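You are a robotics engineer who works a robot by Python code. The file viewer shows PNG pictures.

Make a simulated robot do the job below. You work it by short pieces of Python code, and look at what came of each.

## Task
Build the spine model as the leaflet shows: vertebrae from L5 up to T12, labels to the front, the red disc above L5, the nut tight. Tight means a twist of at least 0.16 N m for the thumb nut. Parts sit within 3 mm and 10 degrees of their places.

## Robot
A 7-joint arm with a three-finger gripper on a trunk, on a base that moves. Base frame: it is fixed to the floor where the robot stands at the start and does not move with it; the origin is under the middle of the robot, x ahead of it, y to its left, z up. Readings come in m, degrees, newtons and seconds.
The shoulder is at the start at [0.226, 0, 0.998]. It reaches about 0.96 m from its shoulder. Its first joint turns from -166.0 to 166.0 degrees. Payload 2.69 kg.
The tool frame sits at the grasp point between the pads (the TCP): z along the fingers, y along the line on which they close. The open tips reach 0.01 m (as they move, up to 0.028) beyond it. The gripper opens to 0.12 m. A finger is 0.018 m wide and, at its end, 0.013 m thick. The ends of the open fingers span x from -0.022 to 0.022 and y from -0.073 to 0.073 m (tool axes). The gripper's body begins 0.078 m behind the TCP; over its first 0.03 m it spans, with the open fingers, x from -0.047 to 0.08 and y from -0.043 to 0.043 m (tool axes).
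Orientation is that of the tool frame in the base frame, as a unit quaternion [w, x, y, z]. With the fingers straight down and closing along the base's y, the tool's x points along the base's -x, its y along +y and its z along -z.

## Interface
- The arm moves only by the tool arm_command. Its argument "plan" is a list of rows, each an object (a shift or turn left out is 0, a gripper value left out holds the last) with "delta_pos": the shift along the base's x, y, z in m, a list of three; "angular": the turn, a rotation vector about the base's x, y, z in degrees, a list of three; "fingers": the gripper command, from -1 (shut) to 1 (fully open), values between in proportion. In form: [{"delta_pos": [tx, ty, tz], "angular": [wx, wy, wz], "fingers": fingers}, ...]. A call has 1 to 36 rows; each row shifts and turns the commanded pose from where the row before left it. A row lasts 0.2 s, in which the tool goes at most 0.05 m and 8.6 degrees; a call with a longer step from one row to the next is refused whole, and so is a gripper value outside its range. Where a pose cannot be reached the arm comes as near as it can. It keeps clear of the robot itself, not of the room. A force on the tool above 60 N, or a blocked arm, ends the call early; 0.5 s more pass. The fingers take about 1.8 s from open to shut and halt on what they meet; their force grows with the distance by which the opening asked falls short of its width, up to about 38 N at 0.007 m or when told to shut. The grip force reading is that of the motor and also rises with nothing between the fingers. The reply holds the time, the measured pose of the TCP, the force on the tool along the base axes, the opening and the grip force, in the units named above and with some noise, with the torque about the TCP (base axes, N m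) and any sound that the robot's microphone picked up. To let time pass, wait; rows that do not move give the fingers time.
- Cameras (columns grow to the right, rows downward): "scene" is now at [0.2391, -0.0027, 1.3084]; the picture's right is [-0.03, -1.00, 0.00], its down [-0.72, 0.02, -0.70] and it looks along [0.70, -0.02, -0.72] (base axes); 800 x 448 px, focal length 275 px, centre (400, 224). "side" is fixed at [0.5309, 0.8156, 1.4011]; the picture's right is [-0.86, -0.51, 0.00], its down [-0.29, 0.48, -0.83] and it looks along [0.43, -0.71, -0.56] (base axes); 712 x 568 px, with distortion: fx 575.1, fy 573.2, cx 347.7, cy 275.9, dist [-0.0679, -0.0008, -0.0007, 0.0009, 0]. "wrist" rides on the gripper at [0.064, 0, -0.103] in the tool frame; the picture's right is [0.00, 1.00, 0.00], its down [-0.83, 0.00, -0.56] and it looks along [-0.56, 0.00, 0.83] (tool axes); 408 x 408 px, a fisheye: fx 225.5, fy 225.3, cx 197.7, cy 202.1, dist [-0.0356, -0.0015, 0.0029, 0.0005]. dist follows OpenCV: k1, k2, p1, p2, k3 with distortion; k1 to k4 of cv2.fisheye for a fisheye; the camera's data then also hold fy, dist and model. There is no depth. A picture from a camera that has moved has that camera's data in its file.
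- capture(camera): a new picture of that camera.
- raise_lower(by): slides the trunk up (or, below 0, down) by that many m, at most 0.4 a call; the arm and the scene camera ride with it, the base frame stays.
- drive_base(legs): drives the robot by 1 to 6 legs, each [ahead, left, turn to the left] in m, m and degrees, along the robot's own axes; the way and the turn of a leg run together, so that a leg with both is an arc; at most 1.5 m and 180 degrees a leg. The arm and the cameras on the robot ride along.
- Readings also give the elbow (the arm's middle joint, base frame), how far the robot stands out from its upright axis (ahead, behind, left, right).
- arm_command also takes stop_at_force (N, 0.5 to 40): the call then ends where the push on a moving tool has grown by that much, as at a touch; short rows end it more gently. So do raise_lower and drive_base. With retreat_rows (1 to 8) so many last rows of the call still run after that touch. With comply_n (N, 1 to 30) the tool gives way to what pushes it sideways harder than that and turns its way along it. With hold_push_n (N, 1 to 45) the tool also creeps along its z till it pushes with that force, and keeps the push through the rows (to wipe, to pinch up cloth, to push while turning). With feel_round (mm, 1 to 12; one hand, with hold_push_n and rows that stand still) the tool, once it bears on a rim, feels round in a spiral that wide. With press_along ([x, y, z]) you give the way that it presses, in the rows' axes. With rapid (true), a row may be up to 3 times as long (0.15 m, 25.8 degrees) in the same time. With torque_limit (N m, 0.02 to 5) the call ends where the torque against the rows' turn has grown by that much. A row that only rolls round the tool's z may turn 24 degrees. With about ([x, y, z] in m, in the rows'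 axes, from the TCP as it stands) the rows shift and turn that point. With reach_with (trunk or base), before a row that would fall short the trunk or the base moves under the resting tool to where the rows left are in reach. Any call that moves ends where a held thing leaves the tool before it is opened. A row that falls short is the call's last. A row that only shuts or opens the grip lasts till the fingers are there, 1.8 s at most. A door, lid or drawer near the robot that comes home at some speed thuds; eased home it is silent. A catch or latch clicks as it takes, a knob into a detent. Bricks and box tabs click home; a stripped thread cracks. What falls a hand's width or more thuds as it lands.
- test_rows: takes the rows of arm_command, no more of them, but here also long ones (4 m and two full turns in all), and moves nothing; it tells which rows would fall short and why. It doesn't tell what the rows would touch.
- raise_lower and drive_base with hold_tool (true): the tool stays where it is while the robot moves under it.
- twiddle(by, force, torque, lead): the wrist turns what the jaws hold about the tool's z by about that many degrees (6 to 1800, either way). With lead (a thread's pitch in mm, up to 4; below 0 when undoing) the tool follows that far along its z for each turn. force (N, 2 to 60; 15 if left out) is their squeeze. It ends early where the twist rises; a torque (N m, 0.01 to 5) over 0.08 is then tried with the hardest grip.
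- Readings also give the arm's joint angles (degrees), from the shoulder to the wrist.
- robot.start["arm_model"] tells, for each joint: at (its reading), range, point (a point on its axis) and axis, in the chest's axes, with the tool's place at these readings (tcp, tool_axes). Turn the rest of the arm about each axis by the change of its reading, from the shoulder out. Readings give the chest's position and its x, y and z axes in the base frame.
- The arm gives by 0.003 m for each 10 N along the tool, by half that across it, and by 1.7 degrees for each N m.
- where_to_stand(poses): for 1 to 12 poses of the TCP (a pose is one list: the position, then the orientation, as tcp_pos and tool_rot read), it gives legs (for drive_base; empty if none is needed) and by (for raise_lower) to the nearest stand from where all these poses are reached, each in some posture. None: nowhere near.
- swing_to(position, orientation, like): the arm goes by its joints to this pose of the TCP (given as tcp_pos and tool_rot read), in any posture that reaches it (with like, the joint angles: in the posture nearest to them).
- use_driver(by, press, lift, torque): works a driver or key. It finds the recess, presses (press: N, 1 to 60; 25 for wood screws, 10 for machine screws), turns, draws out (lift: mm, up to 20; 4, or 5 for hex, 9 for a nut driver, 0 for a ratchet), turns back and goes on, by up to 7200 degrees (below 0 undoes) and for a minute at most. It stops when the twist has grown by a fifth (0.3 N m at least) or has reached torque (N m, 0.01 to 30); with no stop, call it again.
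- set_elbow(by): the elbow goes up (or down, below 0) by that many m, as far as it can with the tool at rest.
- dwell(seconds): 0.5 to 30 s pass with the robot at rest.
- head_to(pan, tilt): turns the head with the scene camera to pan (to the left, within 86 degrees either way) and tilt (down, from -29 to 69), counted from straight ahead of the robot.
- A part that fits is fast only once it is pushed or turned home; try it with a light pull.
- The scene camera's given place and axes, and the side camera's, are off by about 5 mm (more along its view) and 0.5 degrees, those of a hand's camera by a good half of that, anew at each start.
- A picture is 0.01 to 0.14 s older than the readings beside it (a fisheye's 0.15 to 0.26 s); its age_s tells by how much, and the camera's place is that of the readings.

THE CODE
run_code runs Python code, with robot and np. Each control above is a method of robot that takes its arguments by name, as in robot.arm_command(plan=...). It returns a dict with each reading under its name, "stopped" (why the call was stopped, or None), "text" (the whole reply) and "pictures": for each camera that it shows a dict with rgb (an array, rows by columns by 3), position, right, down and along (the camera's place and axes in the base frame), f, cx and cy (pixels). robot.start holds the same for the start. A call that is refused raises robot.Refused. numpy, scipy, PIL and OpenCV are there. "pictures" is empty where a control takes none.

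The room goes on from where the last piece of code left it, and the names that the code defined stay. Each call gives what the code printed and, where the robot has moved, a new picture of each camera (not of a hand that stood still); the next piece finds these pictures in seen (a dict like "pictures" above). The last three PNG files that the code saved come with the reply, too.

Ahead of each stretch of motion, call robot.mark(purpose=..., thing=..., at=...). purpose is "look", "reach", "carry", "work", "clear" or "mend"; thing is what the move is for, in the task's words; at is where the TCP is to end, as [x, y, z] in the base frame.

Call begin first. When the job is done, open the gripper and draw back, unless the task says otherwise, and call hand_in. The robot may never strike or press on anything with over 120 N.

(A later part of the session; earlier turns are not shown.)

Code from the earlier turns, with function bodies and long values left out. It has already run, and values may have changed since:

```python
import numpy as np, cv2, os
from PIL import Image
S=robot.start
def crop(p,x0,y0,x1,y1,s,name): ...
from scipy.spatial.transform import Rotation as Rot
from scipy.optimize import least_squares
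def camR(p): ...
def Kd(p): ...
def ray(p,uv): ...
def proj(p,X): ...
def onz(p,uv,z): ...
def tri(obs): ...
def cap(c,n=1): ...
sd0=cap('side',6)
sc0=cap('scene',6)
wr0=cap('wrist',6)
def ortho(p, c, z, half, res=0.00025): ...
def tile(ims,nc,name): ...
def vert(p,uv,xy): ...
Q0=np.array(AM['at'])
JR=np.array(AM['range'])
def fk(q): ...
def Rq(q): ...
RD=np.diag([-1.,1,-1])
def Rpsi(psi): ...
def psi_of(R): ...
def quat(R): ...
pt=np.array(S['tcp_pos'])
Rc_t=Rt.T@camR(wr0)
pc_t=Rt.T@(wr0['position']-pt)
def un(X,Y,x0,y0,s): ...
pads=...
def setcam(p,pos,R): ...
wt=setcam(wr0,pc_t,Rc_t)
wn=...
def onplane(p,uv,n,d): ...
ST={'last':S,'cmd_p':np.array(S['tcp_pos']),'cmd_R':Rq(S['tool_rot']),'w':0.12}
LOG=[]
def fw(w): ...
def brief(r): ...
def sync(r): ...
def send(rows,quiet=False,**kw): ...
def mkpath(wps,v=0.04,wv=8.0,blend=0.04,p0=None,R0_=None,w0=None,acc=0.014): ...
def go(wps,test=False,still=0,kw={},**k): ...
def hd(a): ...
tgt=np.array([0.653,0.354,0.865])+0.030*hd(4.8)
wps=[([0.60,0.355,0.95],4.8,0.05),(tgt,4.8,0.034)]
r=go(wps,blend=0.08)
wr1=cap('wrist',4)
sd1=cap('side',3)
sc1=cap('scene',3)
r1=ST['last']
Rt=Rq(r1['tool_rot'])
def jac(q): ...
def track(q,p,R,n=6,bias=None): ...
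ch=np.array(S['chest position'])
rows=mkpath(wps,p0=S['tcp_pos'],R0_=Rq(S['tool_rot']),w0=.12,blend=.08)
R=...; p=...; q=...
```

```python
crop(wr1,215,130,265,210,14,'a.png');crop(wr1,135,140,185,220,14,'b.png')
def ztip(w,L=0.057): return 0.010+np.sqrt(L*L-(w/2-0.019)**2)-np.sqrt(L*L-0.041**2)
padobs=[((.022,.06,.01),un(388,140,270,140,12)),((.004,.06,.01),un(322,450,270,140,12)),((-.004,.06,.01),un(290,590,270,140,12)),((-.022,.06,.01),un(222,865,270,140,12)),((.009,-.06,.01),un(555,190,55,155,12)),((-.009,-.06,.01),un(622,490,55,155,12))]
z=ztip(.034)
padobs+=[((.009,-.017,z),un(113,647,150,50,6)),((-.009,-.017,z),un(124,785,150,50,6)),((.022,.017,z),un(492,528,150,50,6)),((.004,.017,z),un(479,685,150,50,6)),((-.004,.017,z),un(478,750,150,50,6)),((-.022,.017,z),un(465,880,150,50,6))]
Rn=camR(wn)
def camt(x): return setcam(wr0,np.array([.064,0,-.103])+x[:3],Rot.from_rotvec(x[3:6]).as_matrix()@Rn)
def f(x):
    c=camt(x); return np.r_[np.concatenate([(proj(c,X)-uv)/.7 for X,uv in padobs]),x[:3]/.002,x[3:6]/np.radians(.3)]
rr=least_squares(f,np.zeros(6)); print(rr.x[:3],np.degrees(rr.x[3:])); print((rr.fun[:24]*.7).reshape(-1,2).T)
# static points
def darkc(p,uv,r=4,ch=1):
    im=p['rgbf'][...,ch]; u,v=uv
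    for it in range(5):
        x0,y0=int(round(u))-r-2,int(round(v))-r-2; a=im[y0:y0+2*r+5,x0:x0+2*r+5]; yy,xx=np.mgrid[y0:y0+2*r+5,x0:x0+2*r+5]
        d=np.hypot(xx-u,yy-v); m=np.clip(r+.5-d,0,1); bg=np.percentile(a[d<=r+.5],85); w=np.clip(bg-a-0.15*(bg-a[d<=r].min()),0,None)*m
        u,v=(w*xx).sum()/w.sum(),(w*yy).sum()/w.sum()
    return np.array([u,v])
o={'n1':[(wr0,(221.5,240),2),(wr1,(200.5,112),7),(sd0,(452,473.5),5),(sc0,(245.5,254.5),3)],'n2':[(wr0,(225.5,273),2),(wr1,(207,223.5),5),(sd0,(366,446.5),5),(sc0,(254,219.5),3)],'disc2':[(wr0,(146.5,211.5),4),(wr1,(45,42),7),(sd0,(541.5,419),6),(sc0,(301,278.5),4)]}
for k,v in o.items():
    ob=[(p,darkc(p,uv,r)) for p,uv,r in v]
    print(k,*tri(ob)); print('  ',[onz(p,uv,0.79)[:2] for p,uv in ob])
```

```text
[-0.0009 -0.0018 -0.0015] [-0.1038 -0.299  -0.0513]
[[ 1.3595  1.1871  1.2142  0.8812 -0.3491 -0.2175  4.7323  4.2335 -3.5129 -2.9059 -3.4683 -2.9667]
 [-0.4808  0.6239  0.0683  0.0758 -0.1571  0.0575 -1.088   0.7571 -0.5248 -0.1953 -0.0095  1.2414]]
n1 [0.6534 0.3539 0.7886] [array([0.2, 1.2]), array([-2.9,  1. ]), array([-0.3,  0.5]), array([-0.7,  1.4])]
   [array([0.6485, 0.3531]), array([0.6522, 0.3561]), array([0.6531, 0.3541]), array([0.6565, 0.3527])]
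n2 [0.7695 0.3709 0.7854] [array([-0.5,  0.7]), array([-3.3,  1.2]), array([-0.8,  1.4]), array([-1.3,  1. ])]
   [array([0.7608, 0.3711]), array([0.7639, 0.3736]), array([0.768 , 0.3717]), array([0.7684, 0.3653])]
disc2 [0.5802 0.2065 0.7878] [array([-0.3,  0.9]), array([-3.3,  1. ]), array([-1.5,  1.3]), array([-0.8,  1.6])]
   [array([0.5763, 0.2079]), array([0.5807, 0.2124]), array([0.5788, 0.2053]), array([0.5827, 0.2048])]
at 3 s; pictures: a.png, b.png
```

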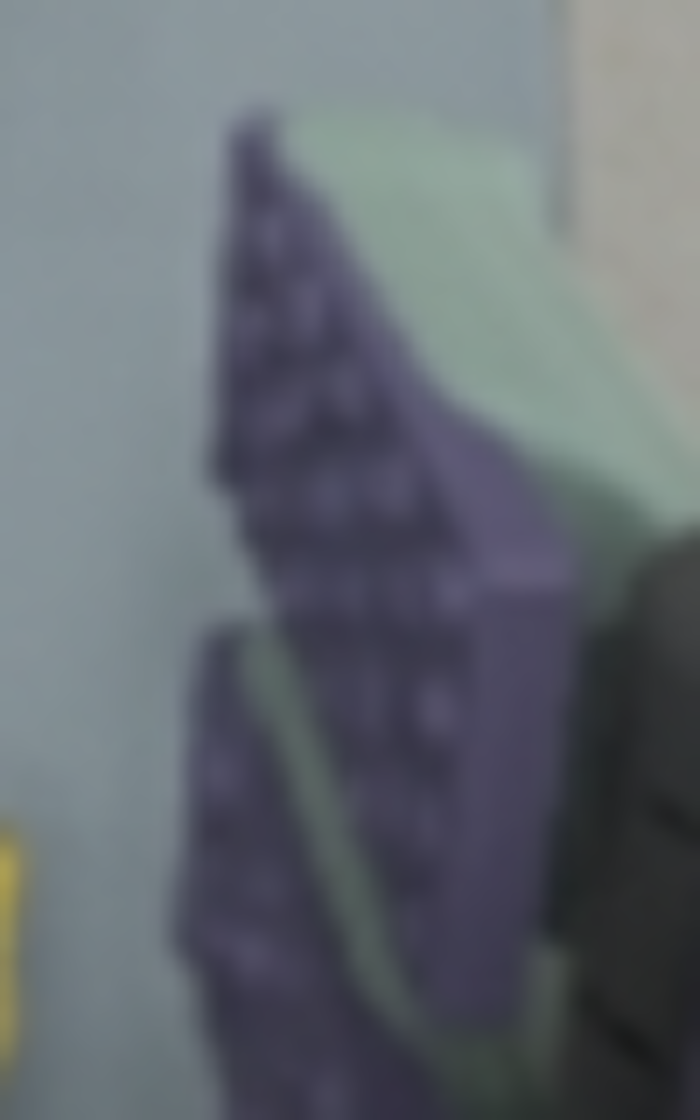

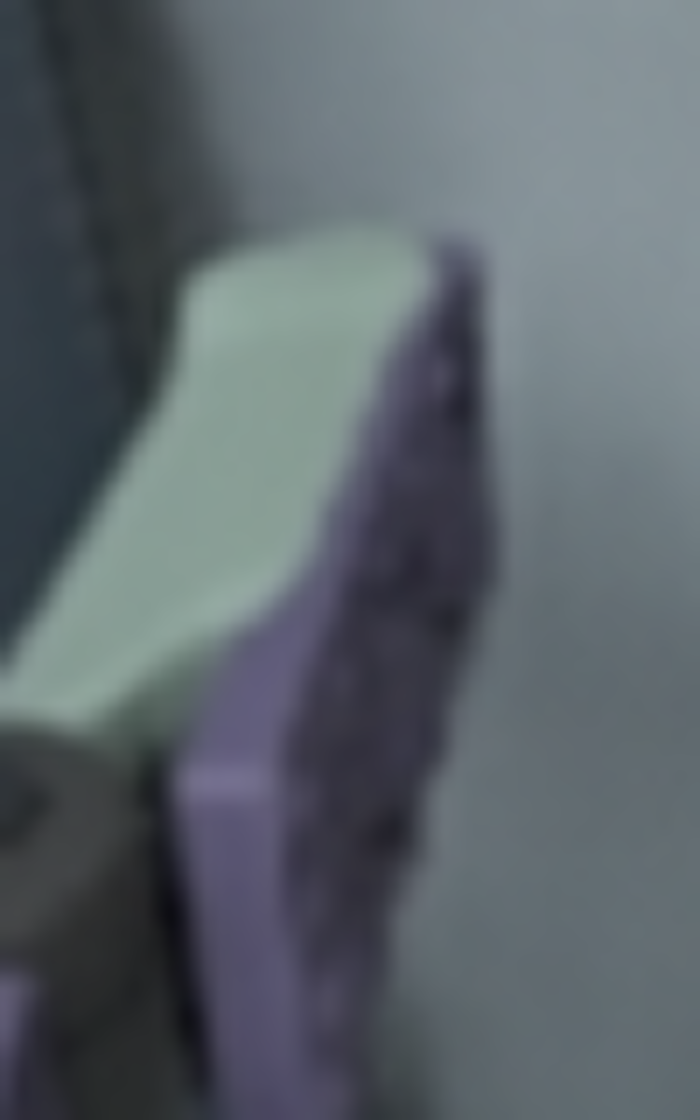

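```python
print(wr1['age_s'])
r=robot.dwell(seconds=0.5); brief(r); print(r['tool_rot'],r['chest position']); ST['last']=r
wr1b=cap('wrist',4); print(wr1b['age_s'],wr1b['position'],wr1['position'],wr1b['right'],wr1['right'])
print(darkc(wr1b,(200.5,112),7),darkc(wr1,(200.5,112),7))
a=np.concatenate([wr1['rgb'][50:260,130:290],wr1b['rgb'][50:260,130:290]],1)
crop(a,0,0,320,210,4,'a.png')
```

```text
0.193
t 3.4 tcp [0.6823, 0.3554, 0.8655] psi 4.70 tilt [-0.11 -0.23] F [0.2, 0.4, 0.4] M [0.0, 0.02, 0.02] w 0.034 gf 0.1 stopped None
   q [3.9, 98.6, -84.6, 82.4, -82.1, 96.7, -105.3] elbow [0.5839, 0.0098, 1.0548] base [-0.0007, 0.0015, -0.0] chestz 0.9997
    ['mean force: [0.11, 0.09, 0.29]']
[-0.001, -0.041, 0.999, -0.002] [0.125, 0.0001, 0.9997]
0.169 [0.619  0.3516 0.9695] [0.6192 0.3515 0.9695] [-0.0876  0.9962 -0.0007] [-0.0875  0.9962 -0.0008]
[200.02   111.7771] [200.0558 111.5219]
at 3 s; pictures: scene, wrist, side, a.png
```

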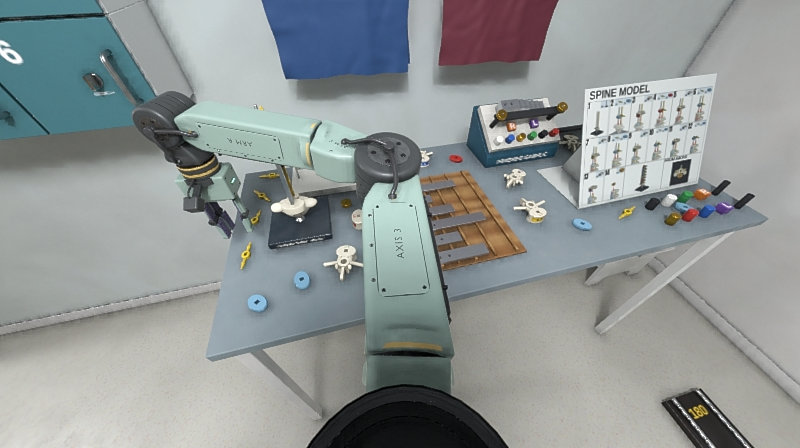

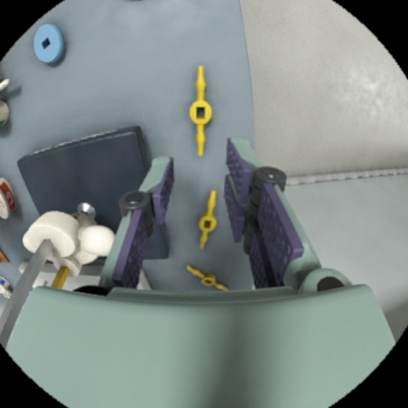

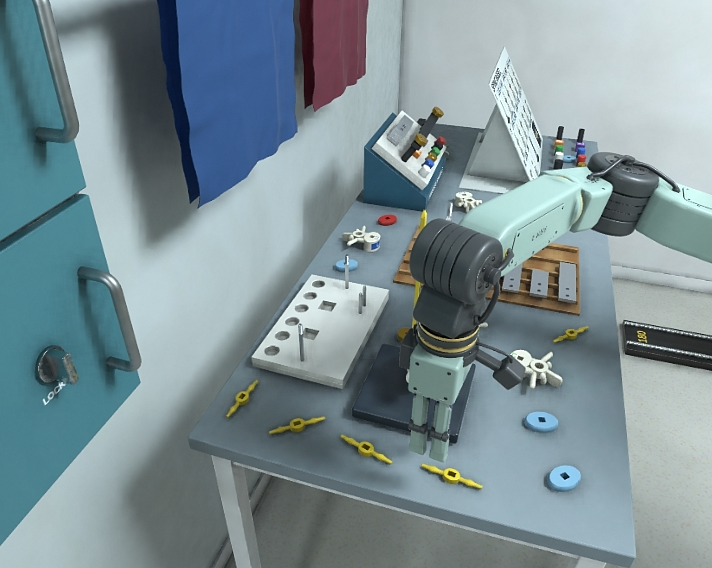

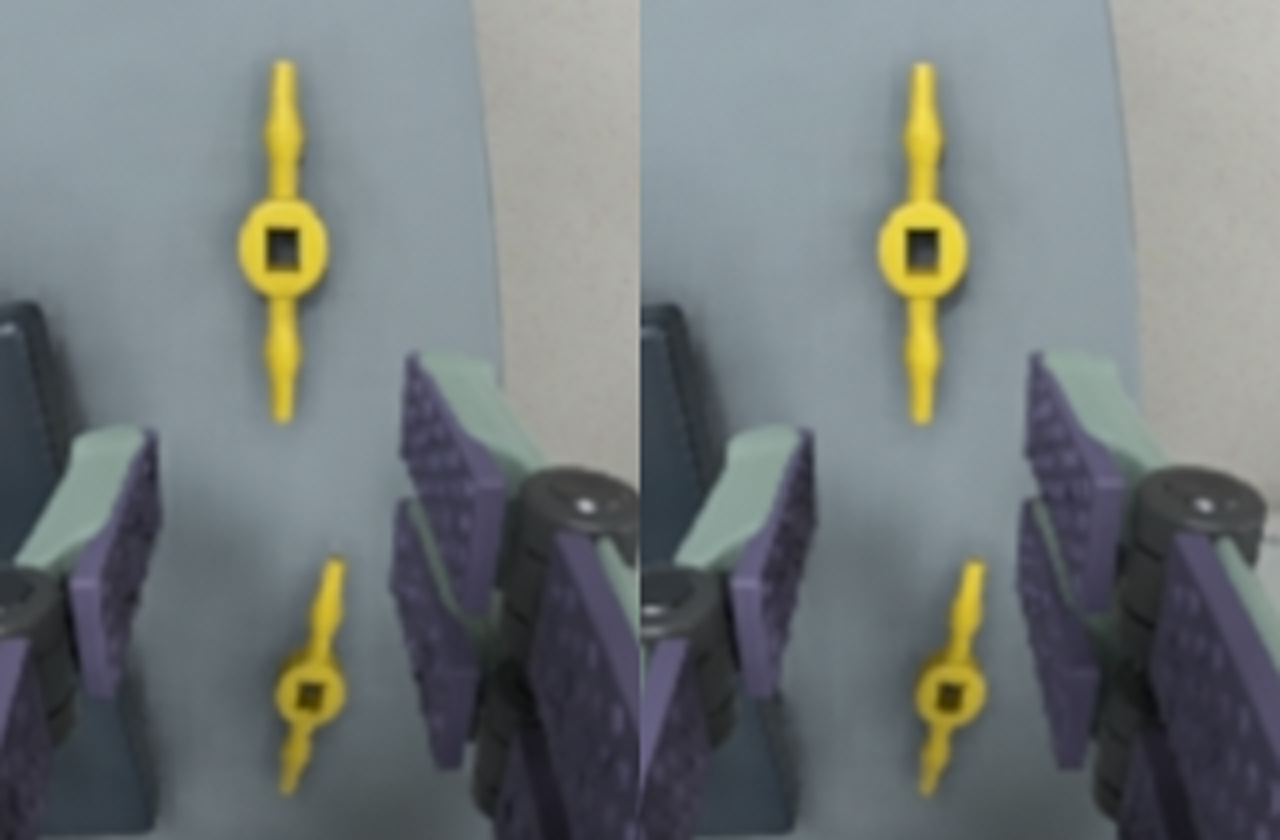

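```python
crop(wr1b,160,130,240,210,14,'a.png')
```

```text
at 3 s; pictures: a.png
```

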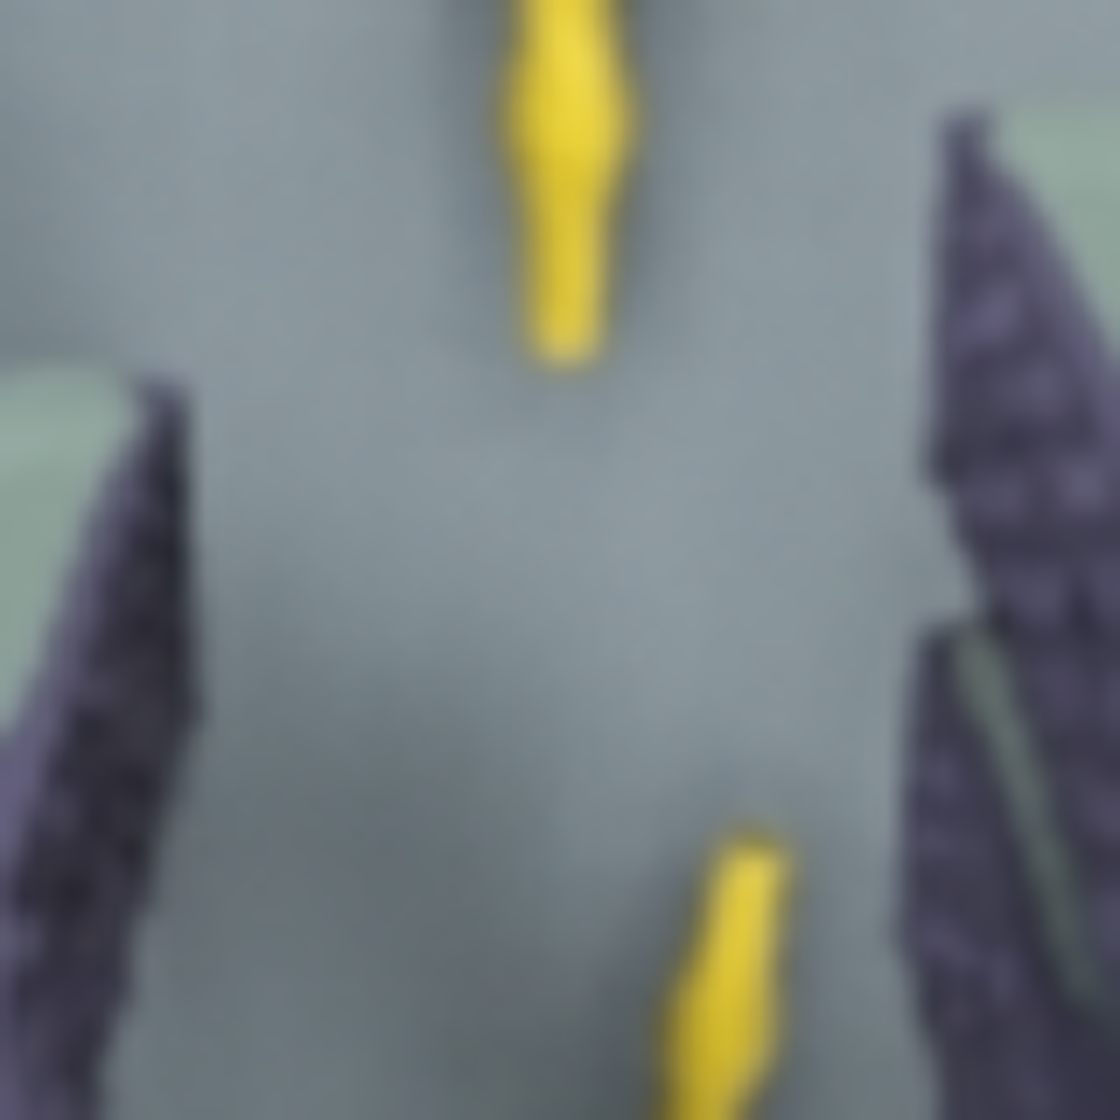

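```python
padobs=padobs[:6]+[((x,y,z),un(*uv,160,130,14)) for x,y,uv in [(.009,-.017,(187,375)),(-.009,-.017,(205,715)),(.022,.017,(945,105)),(.004,.017,(922,480)),(-.004,.017,(920,625)),(-.022,.017,(895,945))]]
rr=least_squares(f,np.zeros(6)); print(rr.x[:3],np.degrees(rr.x[3:])); print((rr.fun[:24]*.7).reshape(-1,2).T)
CX=rr.x.copy(); WT=camt(CX)
def wcam(p,pos=None,R=None):
    pos=ST['cmd_p'] if pos is None else pos; R=ST['cmd_R'] if R is None else R
    q=setcam(p,pos+R@WT['position'],R@camR(WT)); q['tp']=np.array(pos); q['tR']=R.copy(); q['given']=p.get('given',(p['position'],camR(p))); return q
w0c=wcam(wr0,np.array(S['tcp_pos']),RD); w1c=wcam(wr1b)
print(w1c['position'],wr1b['position'])
o={'n1':[(w0c,(221.5,240),2),(w1c,(200.5,112),7),(sd0,(452,473.5),5),(sc0,(245.5,254.5),3)],'n2':[(w0c,(225.5,273),2),(w1c,(207,223.5),5),(sd0,(366,446.5),5),(sc0,(254,219.5),3)],'disc2':[(w0c,(146.5,211.5),4),(w1c,(45,42),7),(sd0,(541.5,419),6),(sc0,(301,278.5),4)]}
for k,v in o.items():
    ob=[(p,darkc(p,uv,r)) for p,uv,r in v]
    print(k,*tri(ob), tri(ob[:2])[0]); print('  ',[onz(p,uv,0.788)[:2] for p,uv in ob])
```

```text
[-0.0007 -0.001  -0.0026] [ 0.0492 -0.1922  0.034 ]
[[ 0.0198 -0.0024  0.0914 -0.0963 -0.1258 -0.0432 -0.151  -0.0553  0.1473  0.3314 -0.2102  0.007 ]
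 [-0.5579  0.4426 -0.15   -0.2047 -0.2176 -0.2014  0.0924  0.4769  0.1931 -0.2675  0.331   0.2775]]
[0.6199 0.3502 0.9706] [0.619  0.3516 0.9695]
n1 [0.6544 0.3536 0.7896] [array([0.1, 0.3]), array([-1.6,  0.1]), array([-0.8, -0.5]), array([-0.6,  0.8])] [0.6545 0.3541 0.7883]
   [array([0.6549, 0.3535]), array([0.6545, 0.3548]), array([0.6535, 0.3526]), array([0.6581, 0.3541])]
n2 [0.7703 0.3702 0.7869] [array([-0.5, -0. ]), array([-2. ,  0.2]), array([-1. ,  0.1]), array([-1.2,  0.4])] [0.7689 0.3717 0.7881]
   [array([0.7691, 0.3713]), array([0.7689, 0.3722]), array([0.7688, 0.3702]), array([0.7704, 0.3667])]
disc2 [0.5811 0.2065 0.7884] [array([-0.3,  0.2]), array([-2.9,  0.2]), array([-2. ,  0.7]), array([-0.7,  1. ])] [0.5816 0.2073 0.7862]
   [array([0.581, 0.207]), array([0.5817, 0.2098]), array([0.5789, 0.2033]), array([0.584 , 0.2056])]
at 3 s; pictures: none, as the robot has not moved
```

```python
ring=np.array([0.6545,0.3548,0]); ps=-5.1; Rg=Rpsi(ps)
g=ring-0.026*Rg[:,0]+0.004*Rg[:,1]; g[2]=0.812
print(g,ztip(.018),ztip(.009))
robot.mark(purpose='reach',thing='nerve',at=[float(g[0]),float(g[1]),0.807])
r=go([(g+[0,0,.02],ps,0.018),(g,ps,0.018)],v=0.02)
w2c=wcam(cap('wrist',2))
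print(onz(w2c,darkc(w2c,proj(w2c,[.6545,.3548,.788]),9),.788))
crop(w2c,140,70,260,230,7,'a.png')
```

```text
[0.6808 0.3565 0.812 ] 0.02651797163994614 0.025526878530015146
t 4.6 tcp [0.6811, 0.3533, 0.8132] psi -5.16 tilt [-0.11  0.01] F [0.3, -0.8, -0.3] M [0.01, -0.02, 0.0] w 0.0175 gf 0.0 stopped None
   q [4.6, 95.0, -88.2, 84.8, -85.1, 92.2, -94.4] elbow [0.5866, 0.0051, 1.0325] base [-0.0007, 0.0015, -0.0] chestz 0.9998
    ["joints allow a turn about the tool's z of: [270.0, -70.0]"]
   cmd [0.6808 0.3565 0.812 ] -5.10
[0.6537 0.3546 0.788 ]
at 5 s; pictures: scene, wrist, side, a.png
```

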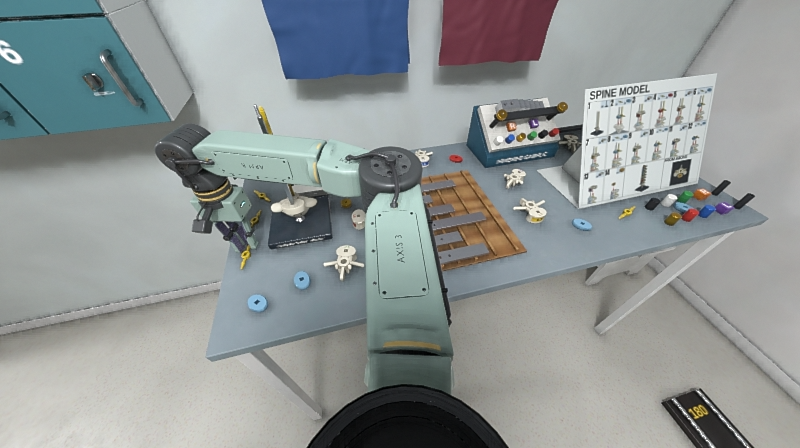

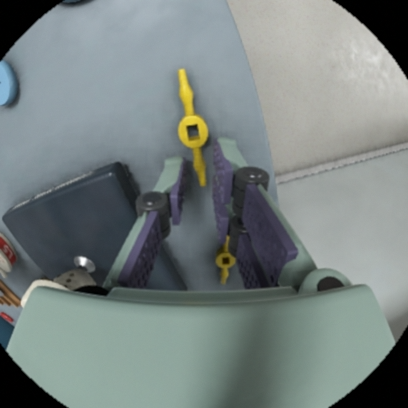

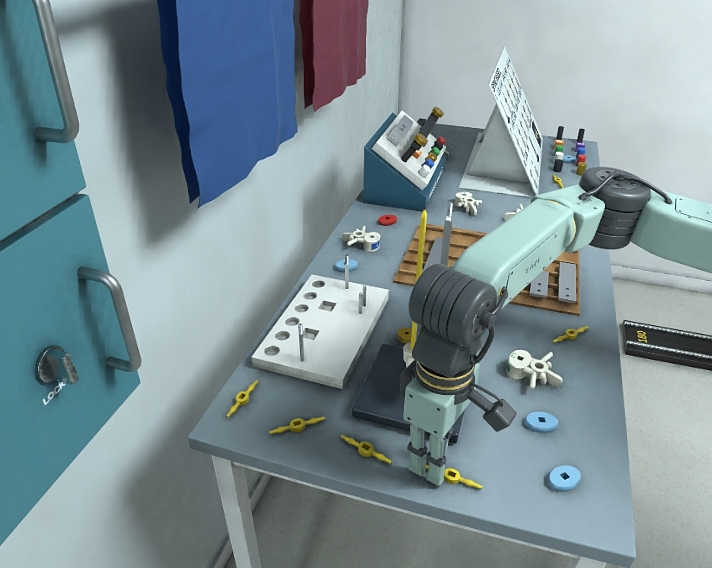

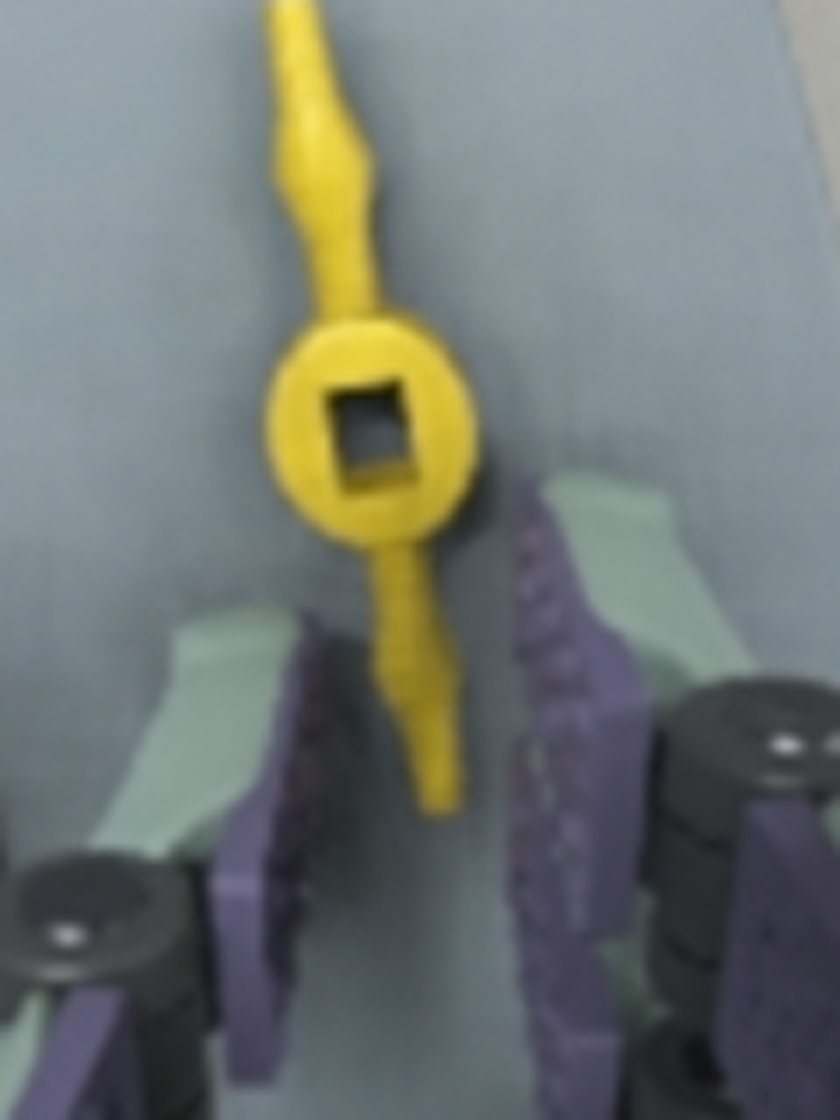

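```python
def send(rows,quiet=False,**kw):
    prev=ST['last']; p_before=ST['cmd_p'].copy()
    r=robot.arm_command(plan=rows,**kw); ST['last']=r
    for w in rows:
        ST['cmd_p']=ST['cmd_p']+np.array(w.get('delta_pos',[0,0,0])); ST['cmd_R']=Rot.from_rotvec(w.get('angular',[0,0,0]),degrees=True).as_matrix()@ST['cmd_R']
        if 'fingers' in w: ST['w']=(w['fingers']+1)*.06
    if r['stopped'] or kw.get('hold_push_n') or kw.get('comply_n'):
        ST['cmd_p']=p_before+np.array(r['tcp_pos'])-np.array(prev['tcp_pos'])
    LOG.append((r,ST['cmd_p'].copy(),ST['cmd_R'].copy()))
    if not quiet: brief(r); print('   cmd',ST['cmd_p'],'%.2f'%psi_of(ST['cmd_R']),'read-cmd',np.round((np.array(r['tcp_pos'])-ST['cmd_p'])*1000,1))
    return r
r=send([{'delta_pos':[0,0,-0.001]} for i in range(9)],stop_at_force=2.5)
print(r['text'])
w3=cap('wrist',2); print(w3['position'],w2c['given'][0])
print(darkc(w3,(193,132),10),darkc(w2c,(193,132),10))
```

```text
t 6.5 tcp [0.6806, 0.3545, 0.808] psi -5.16 tilt [-0.11  0.01] F [-0.4, 0.7, -1.2] M [0.01, -0.04, -0.01] w 0.0175 gf 0.0 stopped stopped in row 7: the force on the tool changed by as much as was asked; the commanded pose now lies on the row's line, as far along as the tool got
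   q [4.6, 94.7, -88.6, 84.9, -85.4, 91.8, -94.4] elbow [0.5853, 0.003, 1.0292] base [-0.0007, 0.0015, -0.0] chestz 0.9997
    ["joints allow a turn about the tool's z of: [280.0, -70.0]", "stopped in row 7: the force on the tool changed by as much as was asked; the commanded pose now lies on the row's line, as far along as the tool got"]
   cmd [0.6803 0.3577 0.8068] -5.10 read-cmd [ 0.3 -3.2  1.2]
time: 6.5
tcp_pos: [0.6806, 0.3545, 0.808]
tool_rot: [-0.001, 0.045, 0.999, 0.0]
wrist_force: [-0.4, 0.7, -1.2]
moment: [0.01, -0.04, -0.01]
width: 0.0175
gripper_force: 0.0
joint angles: [4.6, 94.7, -88.6, 84.9, -85.4, 91.8, -94.4]
elbow: [0.5853, 0.003, 1.0292]
joints allow a turn about the tool's z of: [280.0, -70.0]
trunk travel left (down, up): [-0.576, 0.037]
robot x, y, heading: [-0.0007, 0.0015, -0.0]
stands out: [0.729, 0.306, 0.399, 0.306]
chest position: [0.125, 0.0001, 0.9997]
chest axes: [[1.0, 0.0, 0.0], [0.0, 1.0, 0.0], [0.0, 0.0, 1.0]]
head pan, tilt: [-1.8, 45.8]
stopped in row 7: the force on the tool changed by as much as was asked; the commanded pose now lies on the row's line, as far along as the tool got
[0.6168 0.3612 0.9103] [0.616  0.3613 0.9164]
[191.5552 133.9331] [192.3405 131.1818]
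at 7 s; pictures: scene, wrist, side
```

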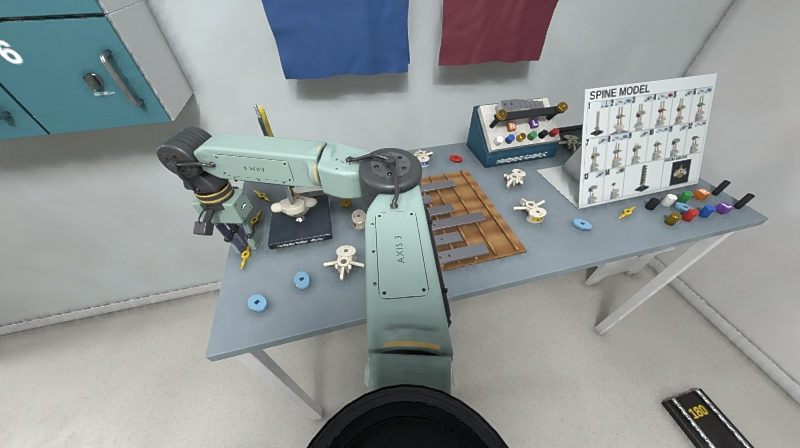

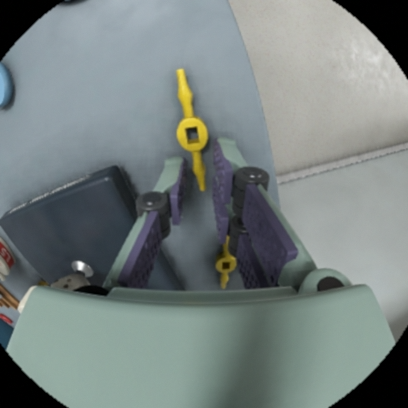

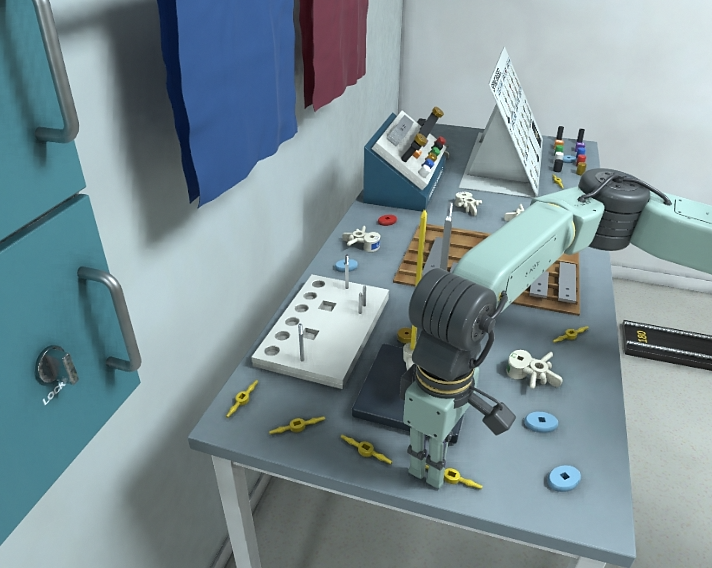

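```python
ST['cmd_p']=np.array([0.6808,0.3565,0.8062]); ZT=0.7797
def send(rows,quiet=False,**kw):
    prev=ST['last']; p_before=ST['cmd_p'].copy(); R_before=ST['cmd_R'].copy()
    r=robot.arm_command(plan=rows,**kw); ST['last']=r
    P_=[p_before.copy()];R_=[R_before]
    for w in rows:
        P_.append(P_[-1]+np.array(w.get('delta_pos',[0,0,0]))); R_.append(Rot.from_rotvec(w.get('angular',[0,0,0]),degrees=True).as_matrix()@R_[-1])
        if 'fingers' in w: ST['w']=(w['fingers']+1)*.06
    ST['cmd_p'],ST['cmd_R']=P_[-1],R_[-1]
    if r['stopped']:
        est=p_before+np.array(r['tcp_pos'])-np.array(prev['tcp_pos']); best=None
        for i in range(len(rows)):
            d=P_[i+1]-P_[i]; t=np.clip((est-P_[i])@d/max(d@d,1e-14),0,1); x=P_[i]+t*d; e=np.linalg.norm(x-est)
            if best is None or e<best[0]: best=(e,x,R_[i+1] if t>.5 else R_[i])
        ST['cmd_p'],ST['cmd_R']=best[1],best[2]
    LOG.append((r,ST['cmd_p'].copy(),ST['cmd_R'].copy()))
    if not quiet: brief(r); print('   cmd',ST['cmd_p'],'%.2f'%psi_of(ST['cmd_R']),'read-cmd',np.round((np.array(r['tcp_pos'])-ST['cmd_p'])*1000,1))
    return r
r=send([{'delta_pos':[0,0,0.0003],'fingers':fw(0.012)},{'fingers':fw(0.005)},{'delta_pos':[0,0,0]}])
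w3=wcam(cap('wrist',2)); crop(w3,140,60,260,220,7,'a.png')
```

```text
t 7.7 tcp [0.6805, 0.3545, 0.808] psi -5.16 tilt [-0.11  0.01] F [-0.2, 0.2, -0.4] M [-0.01, -0.01, 0.0] w 0.0089 gf 24.9 stopped None
   q [4.6, 94.7, -88.6, 84.9, -85.4, 91.8, -94.4] elbow [0.5853, 0.003, 1.0292] base [-0.0007, 0.0015, -0.0] chestz 0.9997
    ['mean force: [-0.31, 0.35, 0.15]', "joints allow a turn about the tool's z of: [270.0, -70.0]"]
   cmd [0.6808 0.3565 0.8065] -5.10 read-cmd [-0.3 -2.   1.5]
at 8 s; pictures: scene, wrist, side, a.png
```

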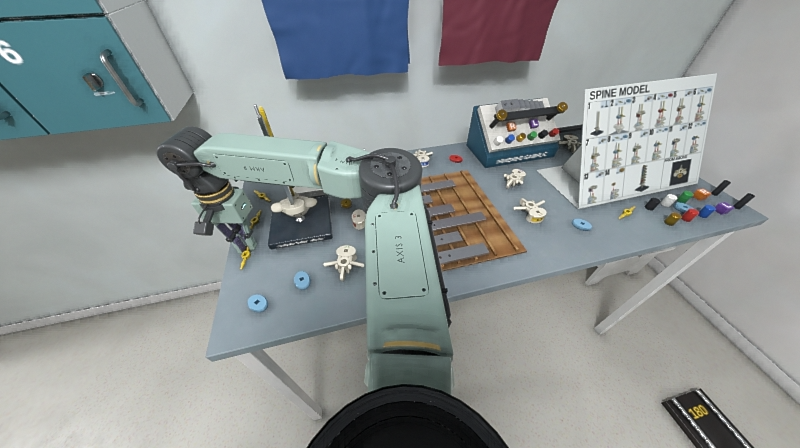

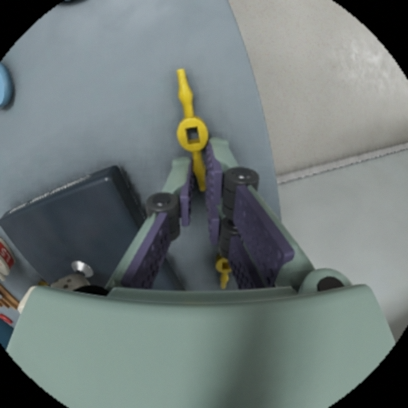

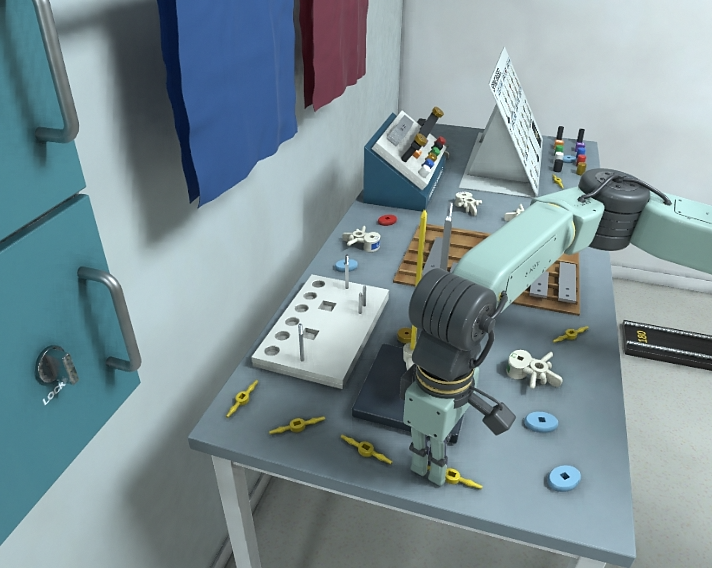

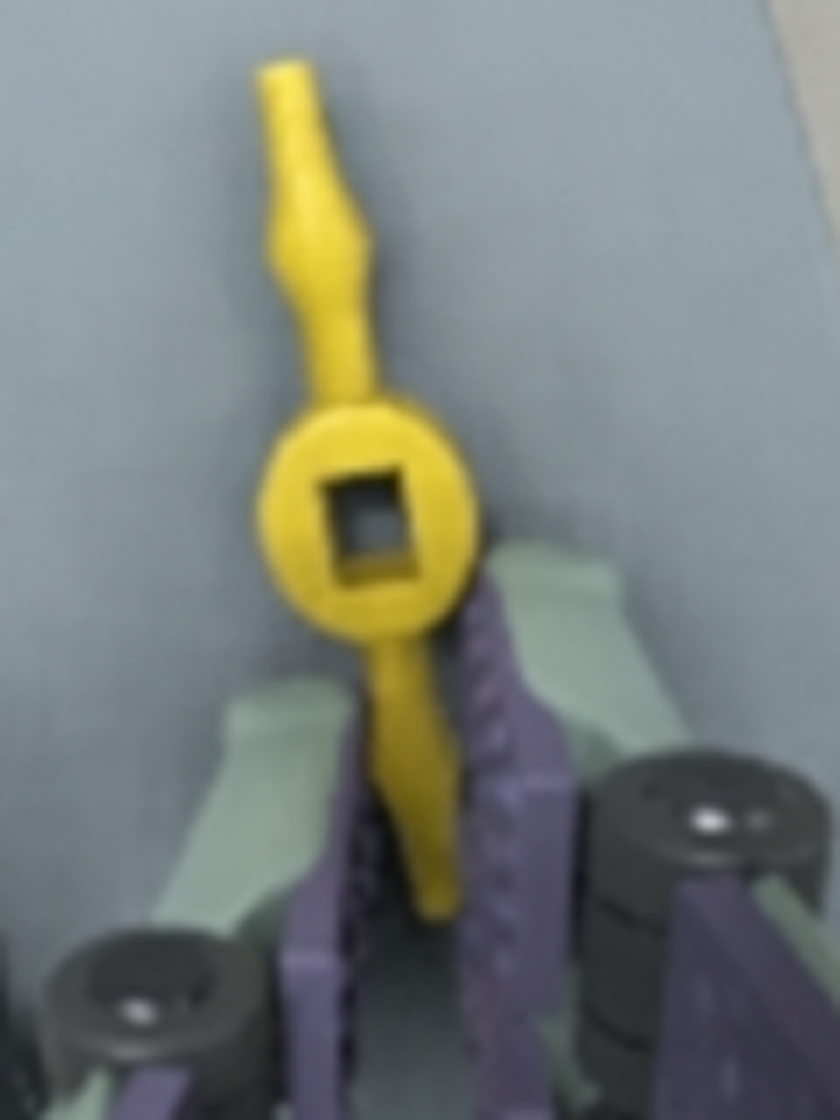

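```python
ROD=np.array([0.7362,0.2425]); CORD=ROD+0.030*hd(11.9)[:2]
def segd(a,b,c,d):
    t=np.linspace(0,1,25)[:,None]; A=a+(b-a)*t; u=d-c; s=np.clip((A-c)@u/(u@u),0,1); return np.linalg.norm(A-(c+s[:,None]*u),axis=1).min()
def obstacles():
    o={'rod':[(np.r_[ROD,.8],np.r_[ROD,1.10],.005),(np.r_[CORD,.8],np.r_[CORD,1.09],.005)]}
    TL,TR,BL,BR=np.array([[.927,-.477,1.06],[1.024,-.889,1.055],[.787,-.5185,.78],[.881,-.93,.78]])
    o['leaf']=[(TL+(BL-TL)*t,TR+(BR-TR)*t,.005) for t in np.linspace(0,1,9)]
    o['panel']=[(np.array([1.022,-.325,.949]),np.array([1.067,-.527,.949]),.018),(np.array([1.136,-.275,.925]),np.array([1.19,-.52,.925]),.01),(np.array([.99,-.3075,.83]),np.array([1.045,-.55,.83]),.01),(np.array([.99,-.3075,.83]),np.array([1.136,-.275,.925]),.01)]
    o['cloth']=[(np.array([1.08,.36,zz]),np.array([1.267,-.51,zz]),.02) for zz in (1.03,1.1,1.17,1.24)]
    return o
def chestT(r=None):
    r=ST['last'] if r is None else r
    return np.array(r['chest position']),np.array(r['chest axes']).T
def sim(rows,q=None,p=None,R=None,ch=None,show=True):
    q=np.array(ST['last']['joint angles'],float) if q is None else np.array(q,float)
    p=ST['cmd_p'].copy() if p is None else np.array(p); R=ST['cmd_R'].copy() if R is None else R
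    c,Rc=chestT() if ch is None else ch; O=obstacles(); best={}; lim=999
    for i,w in enumerate(rows):
        for k in range(2):
            p=p+np.array(w.get('delta_pos',[0,0,0]))/2;R=Rot.from_rotvec(np.array(w.get('angular',[0,0,0]))/2,degrees=True).as_matrix()@R
            q=track(q,Rc.T@(p-c),Rc.T@R,2)
        lim=min(lim,(q-JR[:,0]).min(),(JR[:,1]-q).min())
        pts=fk(q)[2]@Rc.T+c
        links={'upper':(pts[1],pts[3],.055),'fore':(pts[3],pts[5],.048),'wrist':(pts[5],p-R[:,2]*.13,.05),'cam':(p+R@[.03,0,-.125],p+R@[.07,0,-.11],.02)}
        for ln,(a,b,ra) in links.items():
            for on,ss in O.items():
                d=min(segd(a,b,s[0],s[1])-ra-s[2] for s in ss)
                if d<best.get((ln,on),(9,))[0]: best[(ln,on)]=(round(d,3),i)
        best[('elbow','z')]=min(best.get(('elbow','z'),(9,)),(round(pts[3][2]-.06-.78,3),i))
    if show: print('sim: q',np.round(q),'elbow',pts[3],'lim',round(lim),{k:(float(v[0]),v[1]) for k,v in best.items() if v[0]<.09})
    return q,p,R
ps=-88.1; Rg=Rpsi(ps); t=np.r_[CORD,0]-0.0265*Rg[:,0]+0.004*Rg[:,1]; t[2]=1.135
wps=[([.681,.3565,0.99],-25,None),([.705,.33,1.155],-65,None),(t+[0,0,.02],ps,None),(t,ps,None)]
rows=mkpath(wps); sim(rows); go(wps,test=True)
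robot.mark(purpose='carry',thing='nerve',at=[float(t[0]),float(t[1]),1.05])
r=go(wps,still=1)
w4=wcam(cap('wrist',4)); sd4=cap('side',4); sc4=cap('scene',4)
crop(w4,120,50,280,230,6,'a.png'); crop(sd4,380,120,500,260,8,'b.png'); crop(sc4,220,60,320,160,8,'c.png')
```

```text
sim: q [  3. 122. -83.  43. -72. 118. -46.] elbow [0.5296 0.0181 1.194 ] lim -5 {('fore', 'rod'): (0.031, 0), ('wrist', 'rod'): (0.071, 4)}
15 would fall short: row 11 (row 11: joint 2, 6 at its end (1 is at the shoulder); short by 0.03 m and 8.0 degrees; no clear posture reaches the last pose from here; it does with the base 0.1 m ahead and 0.0 to the left; it does with the tool turned by [11.0, -10.0, 0.0] degrees about the base axes; with reach_with the robot looks for a place from which the rows are in reach)
t 10.3 tcp [0.7027, 0.3282, 1.1351] psi -60.77 tilt [0.12 0.2 ] F [0.4, -0.4, -0.5] M [-0.04, -0.01, -0.04] w 0.0089 gf 27.6 stopped None
   q [-6.0, 123.8, -84.7, 47.7, -66.6, 115.3, -58.6] elbow [0.5167, 0.0676, 1.2036] base [-0.0007, 0.0015, -0.0] chestz 0.9998
    ['out of reach, approached as far as the arm can: row 11 (row 11: joint 2, 6 at its end (1 is at the shoulder); short by 0.03 m and 8.0 degrees)', "joints allow a turn about the tool's z of: [230.0, -110.0]"]
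   cmd [0.7704 0.2223 1.135 ] -88.10 read-cmd [-67.7 105.9   0.1]
at 10 s; pictures: scene, wrist, side, a.png, b.png, c.png
```

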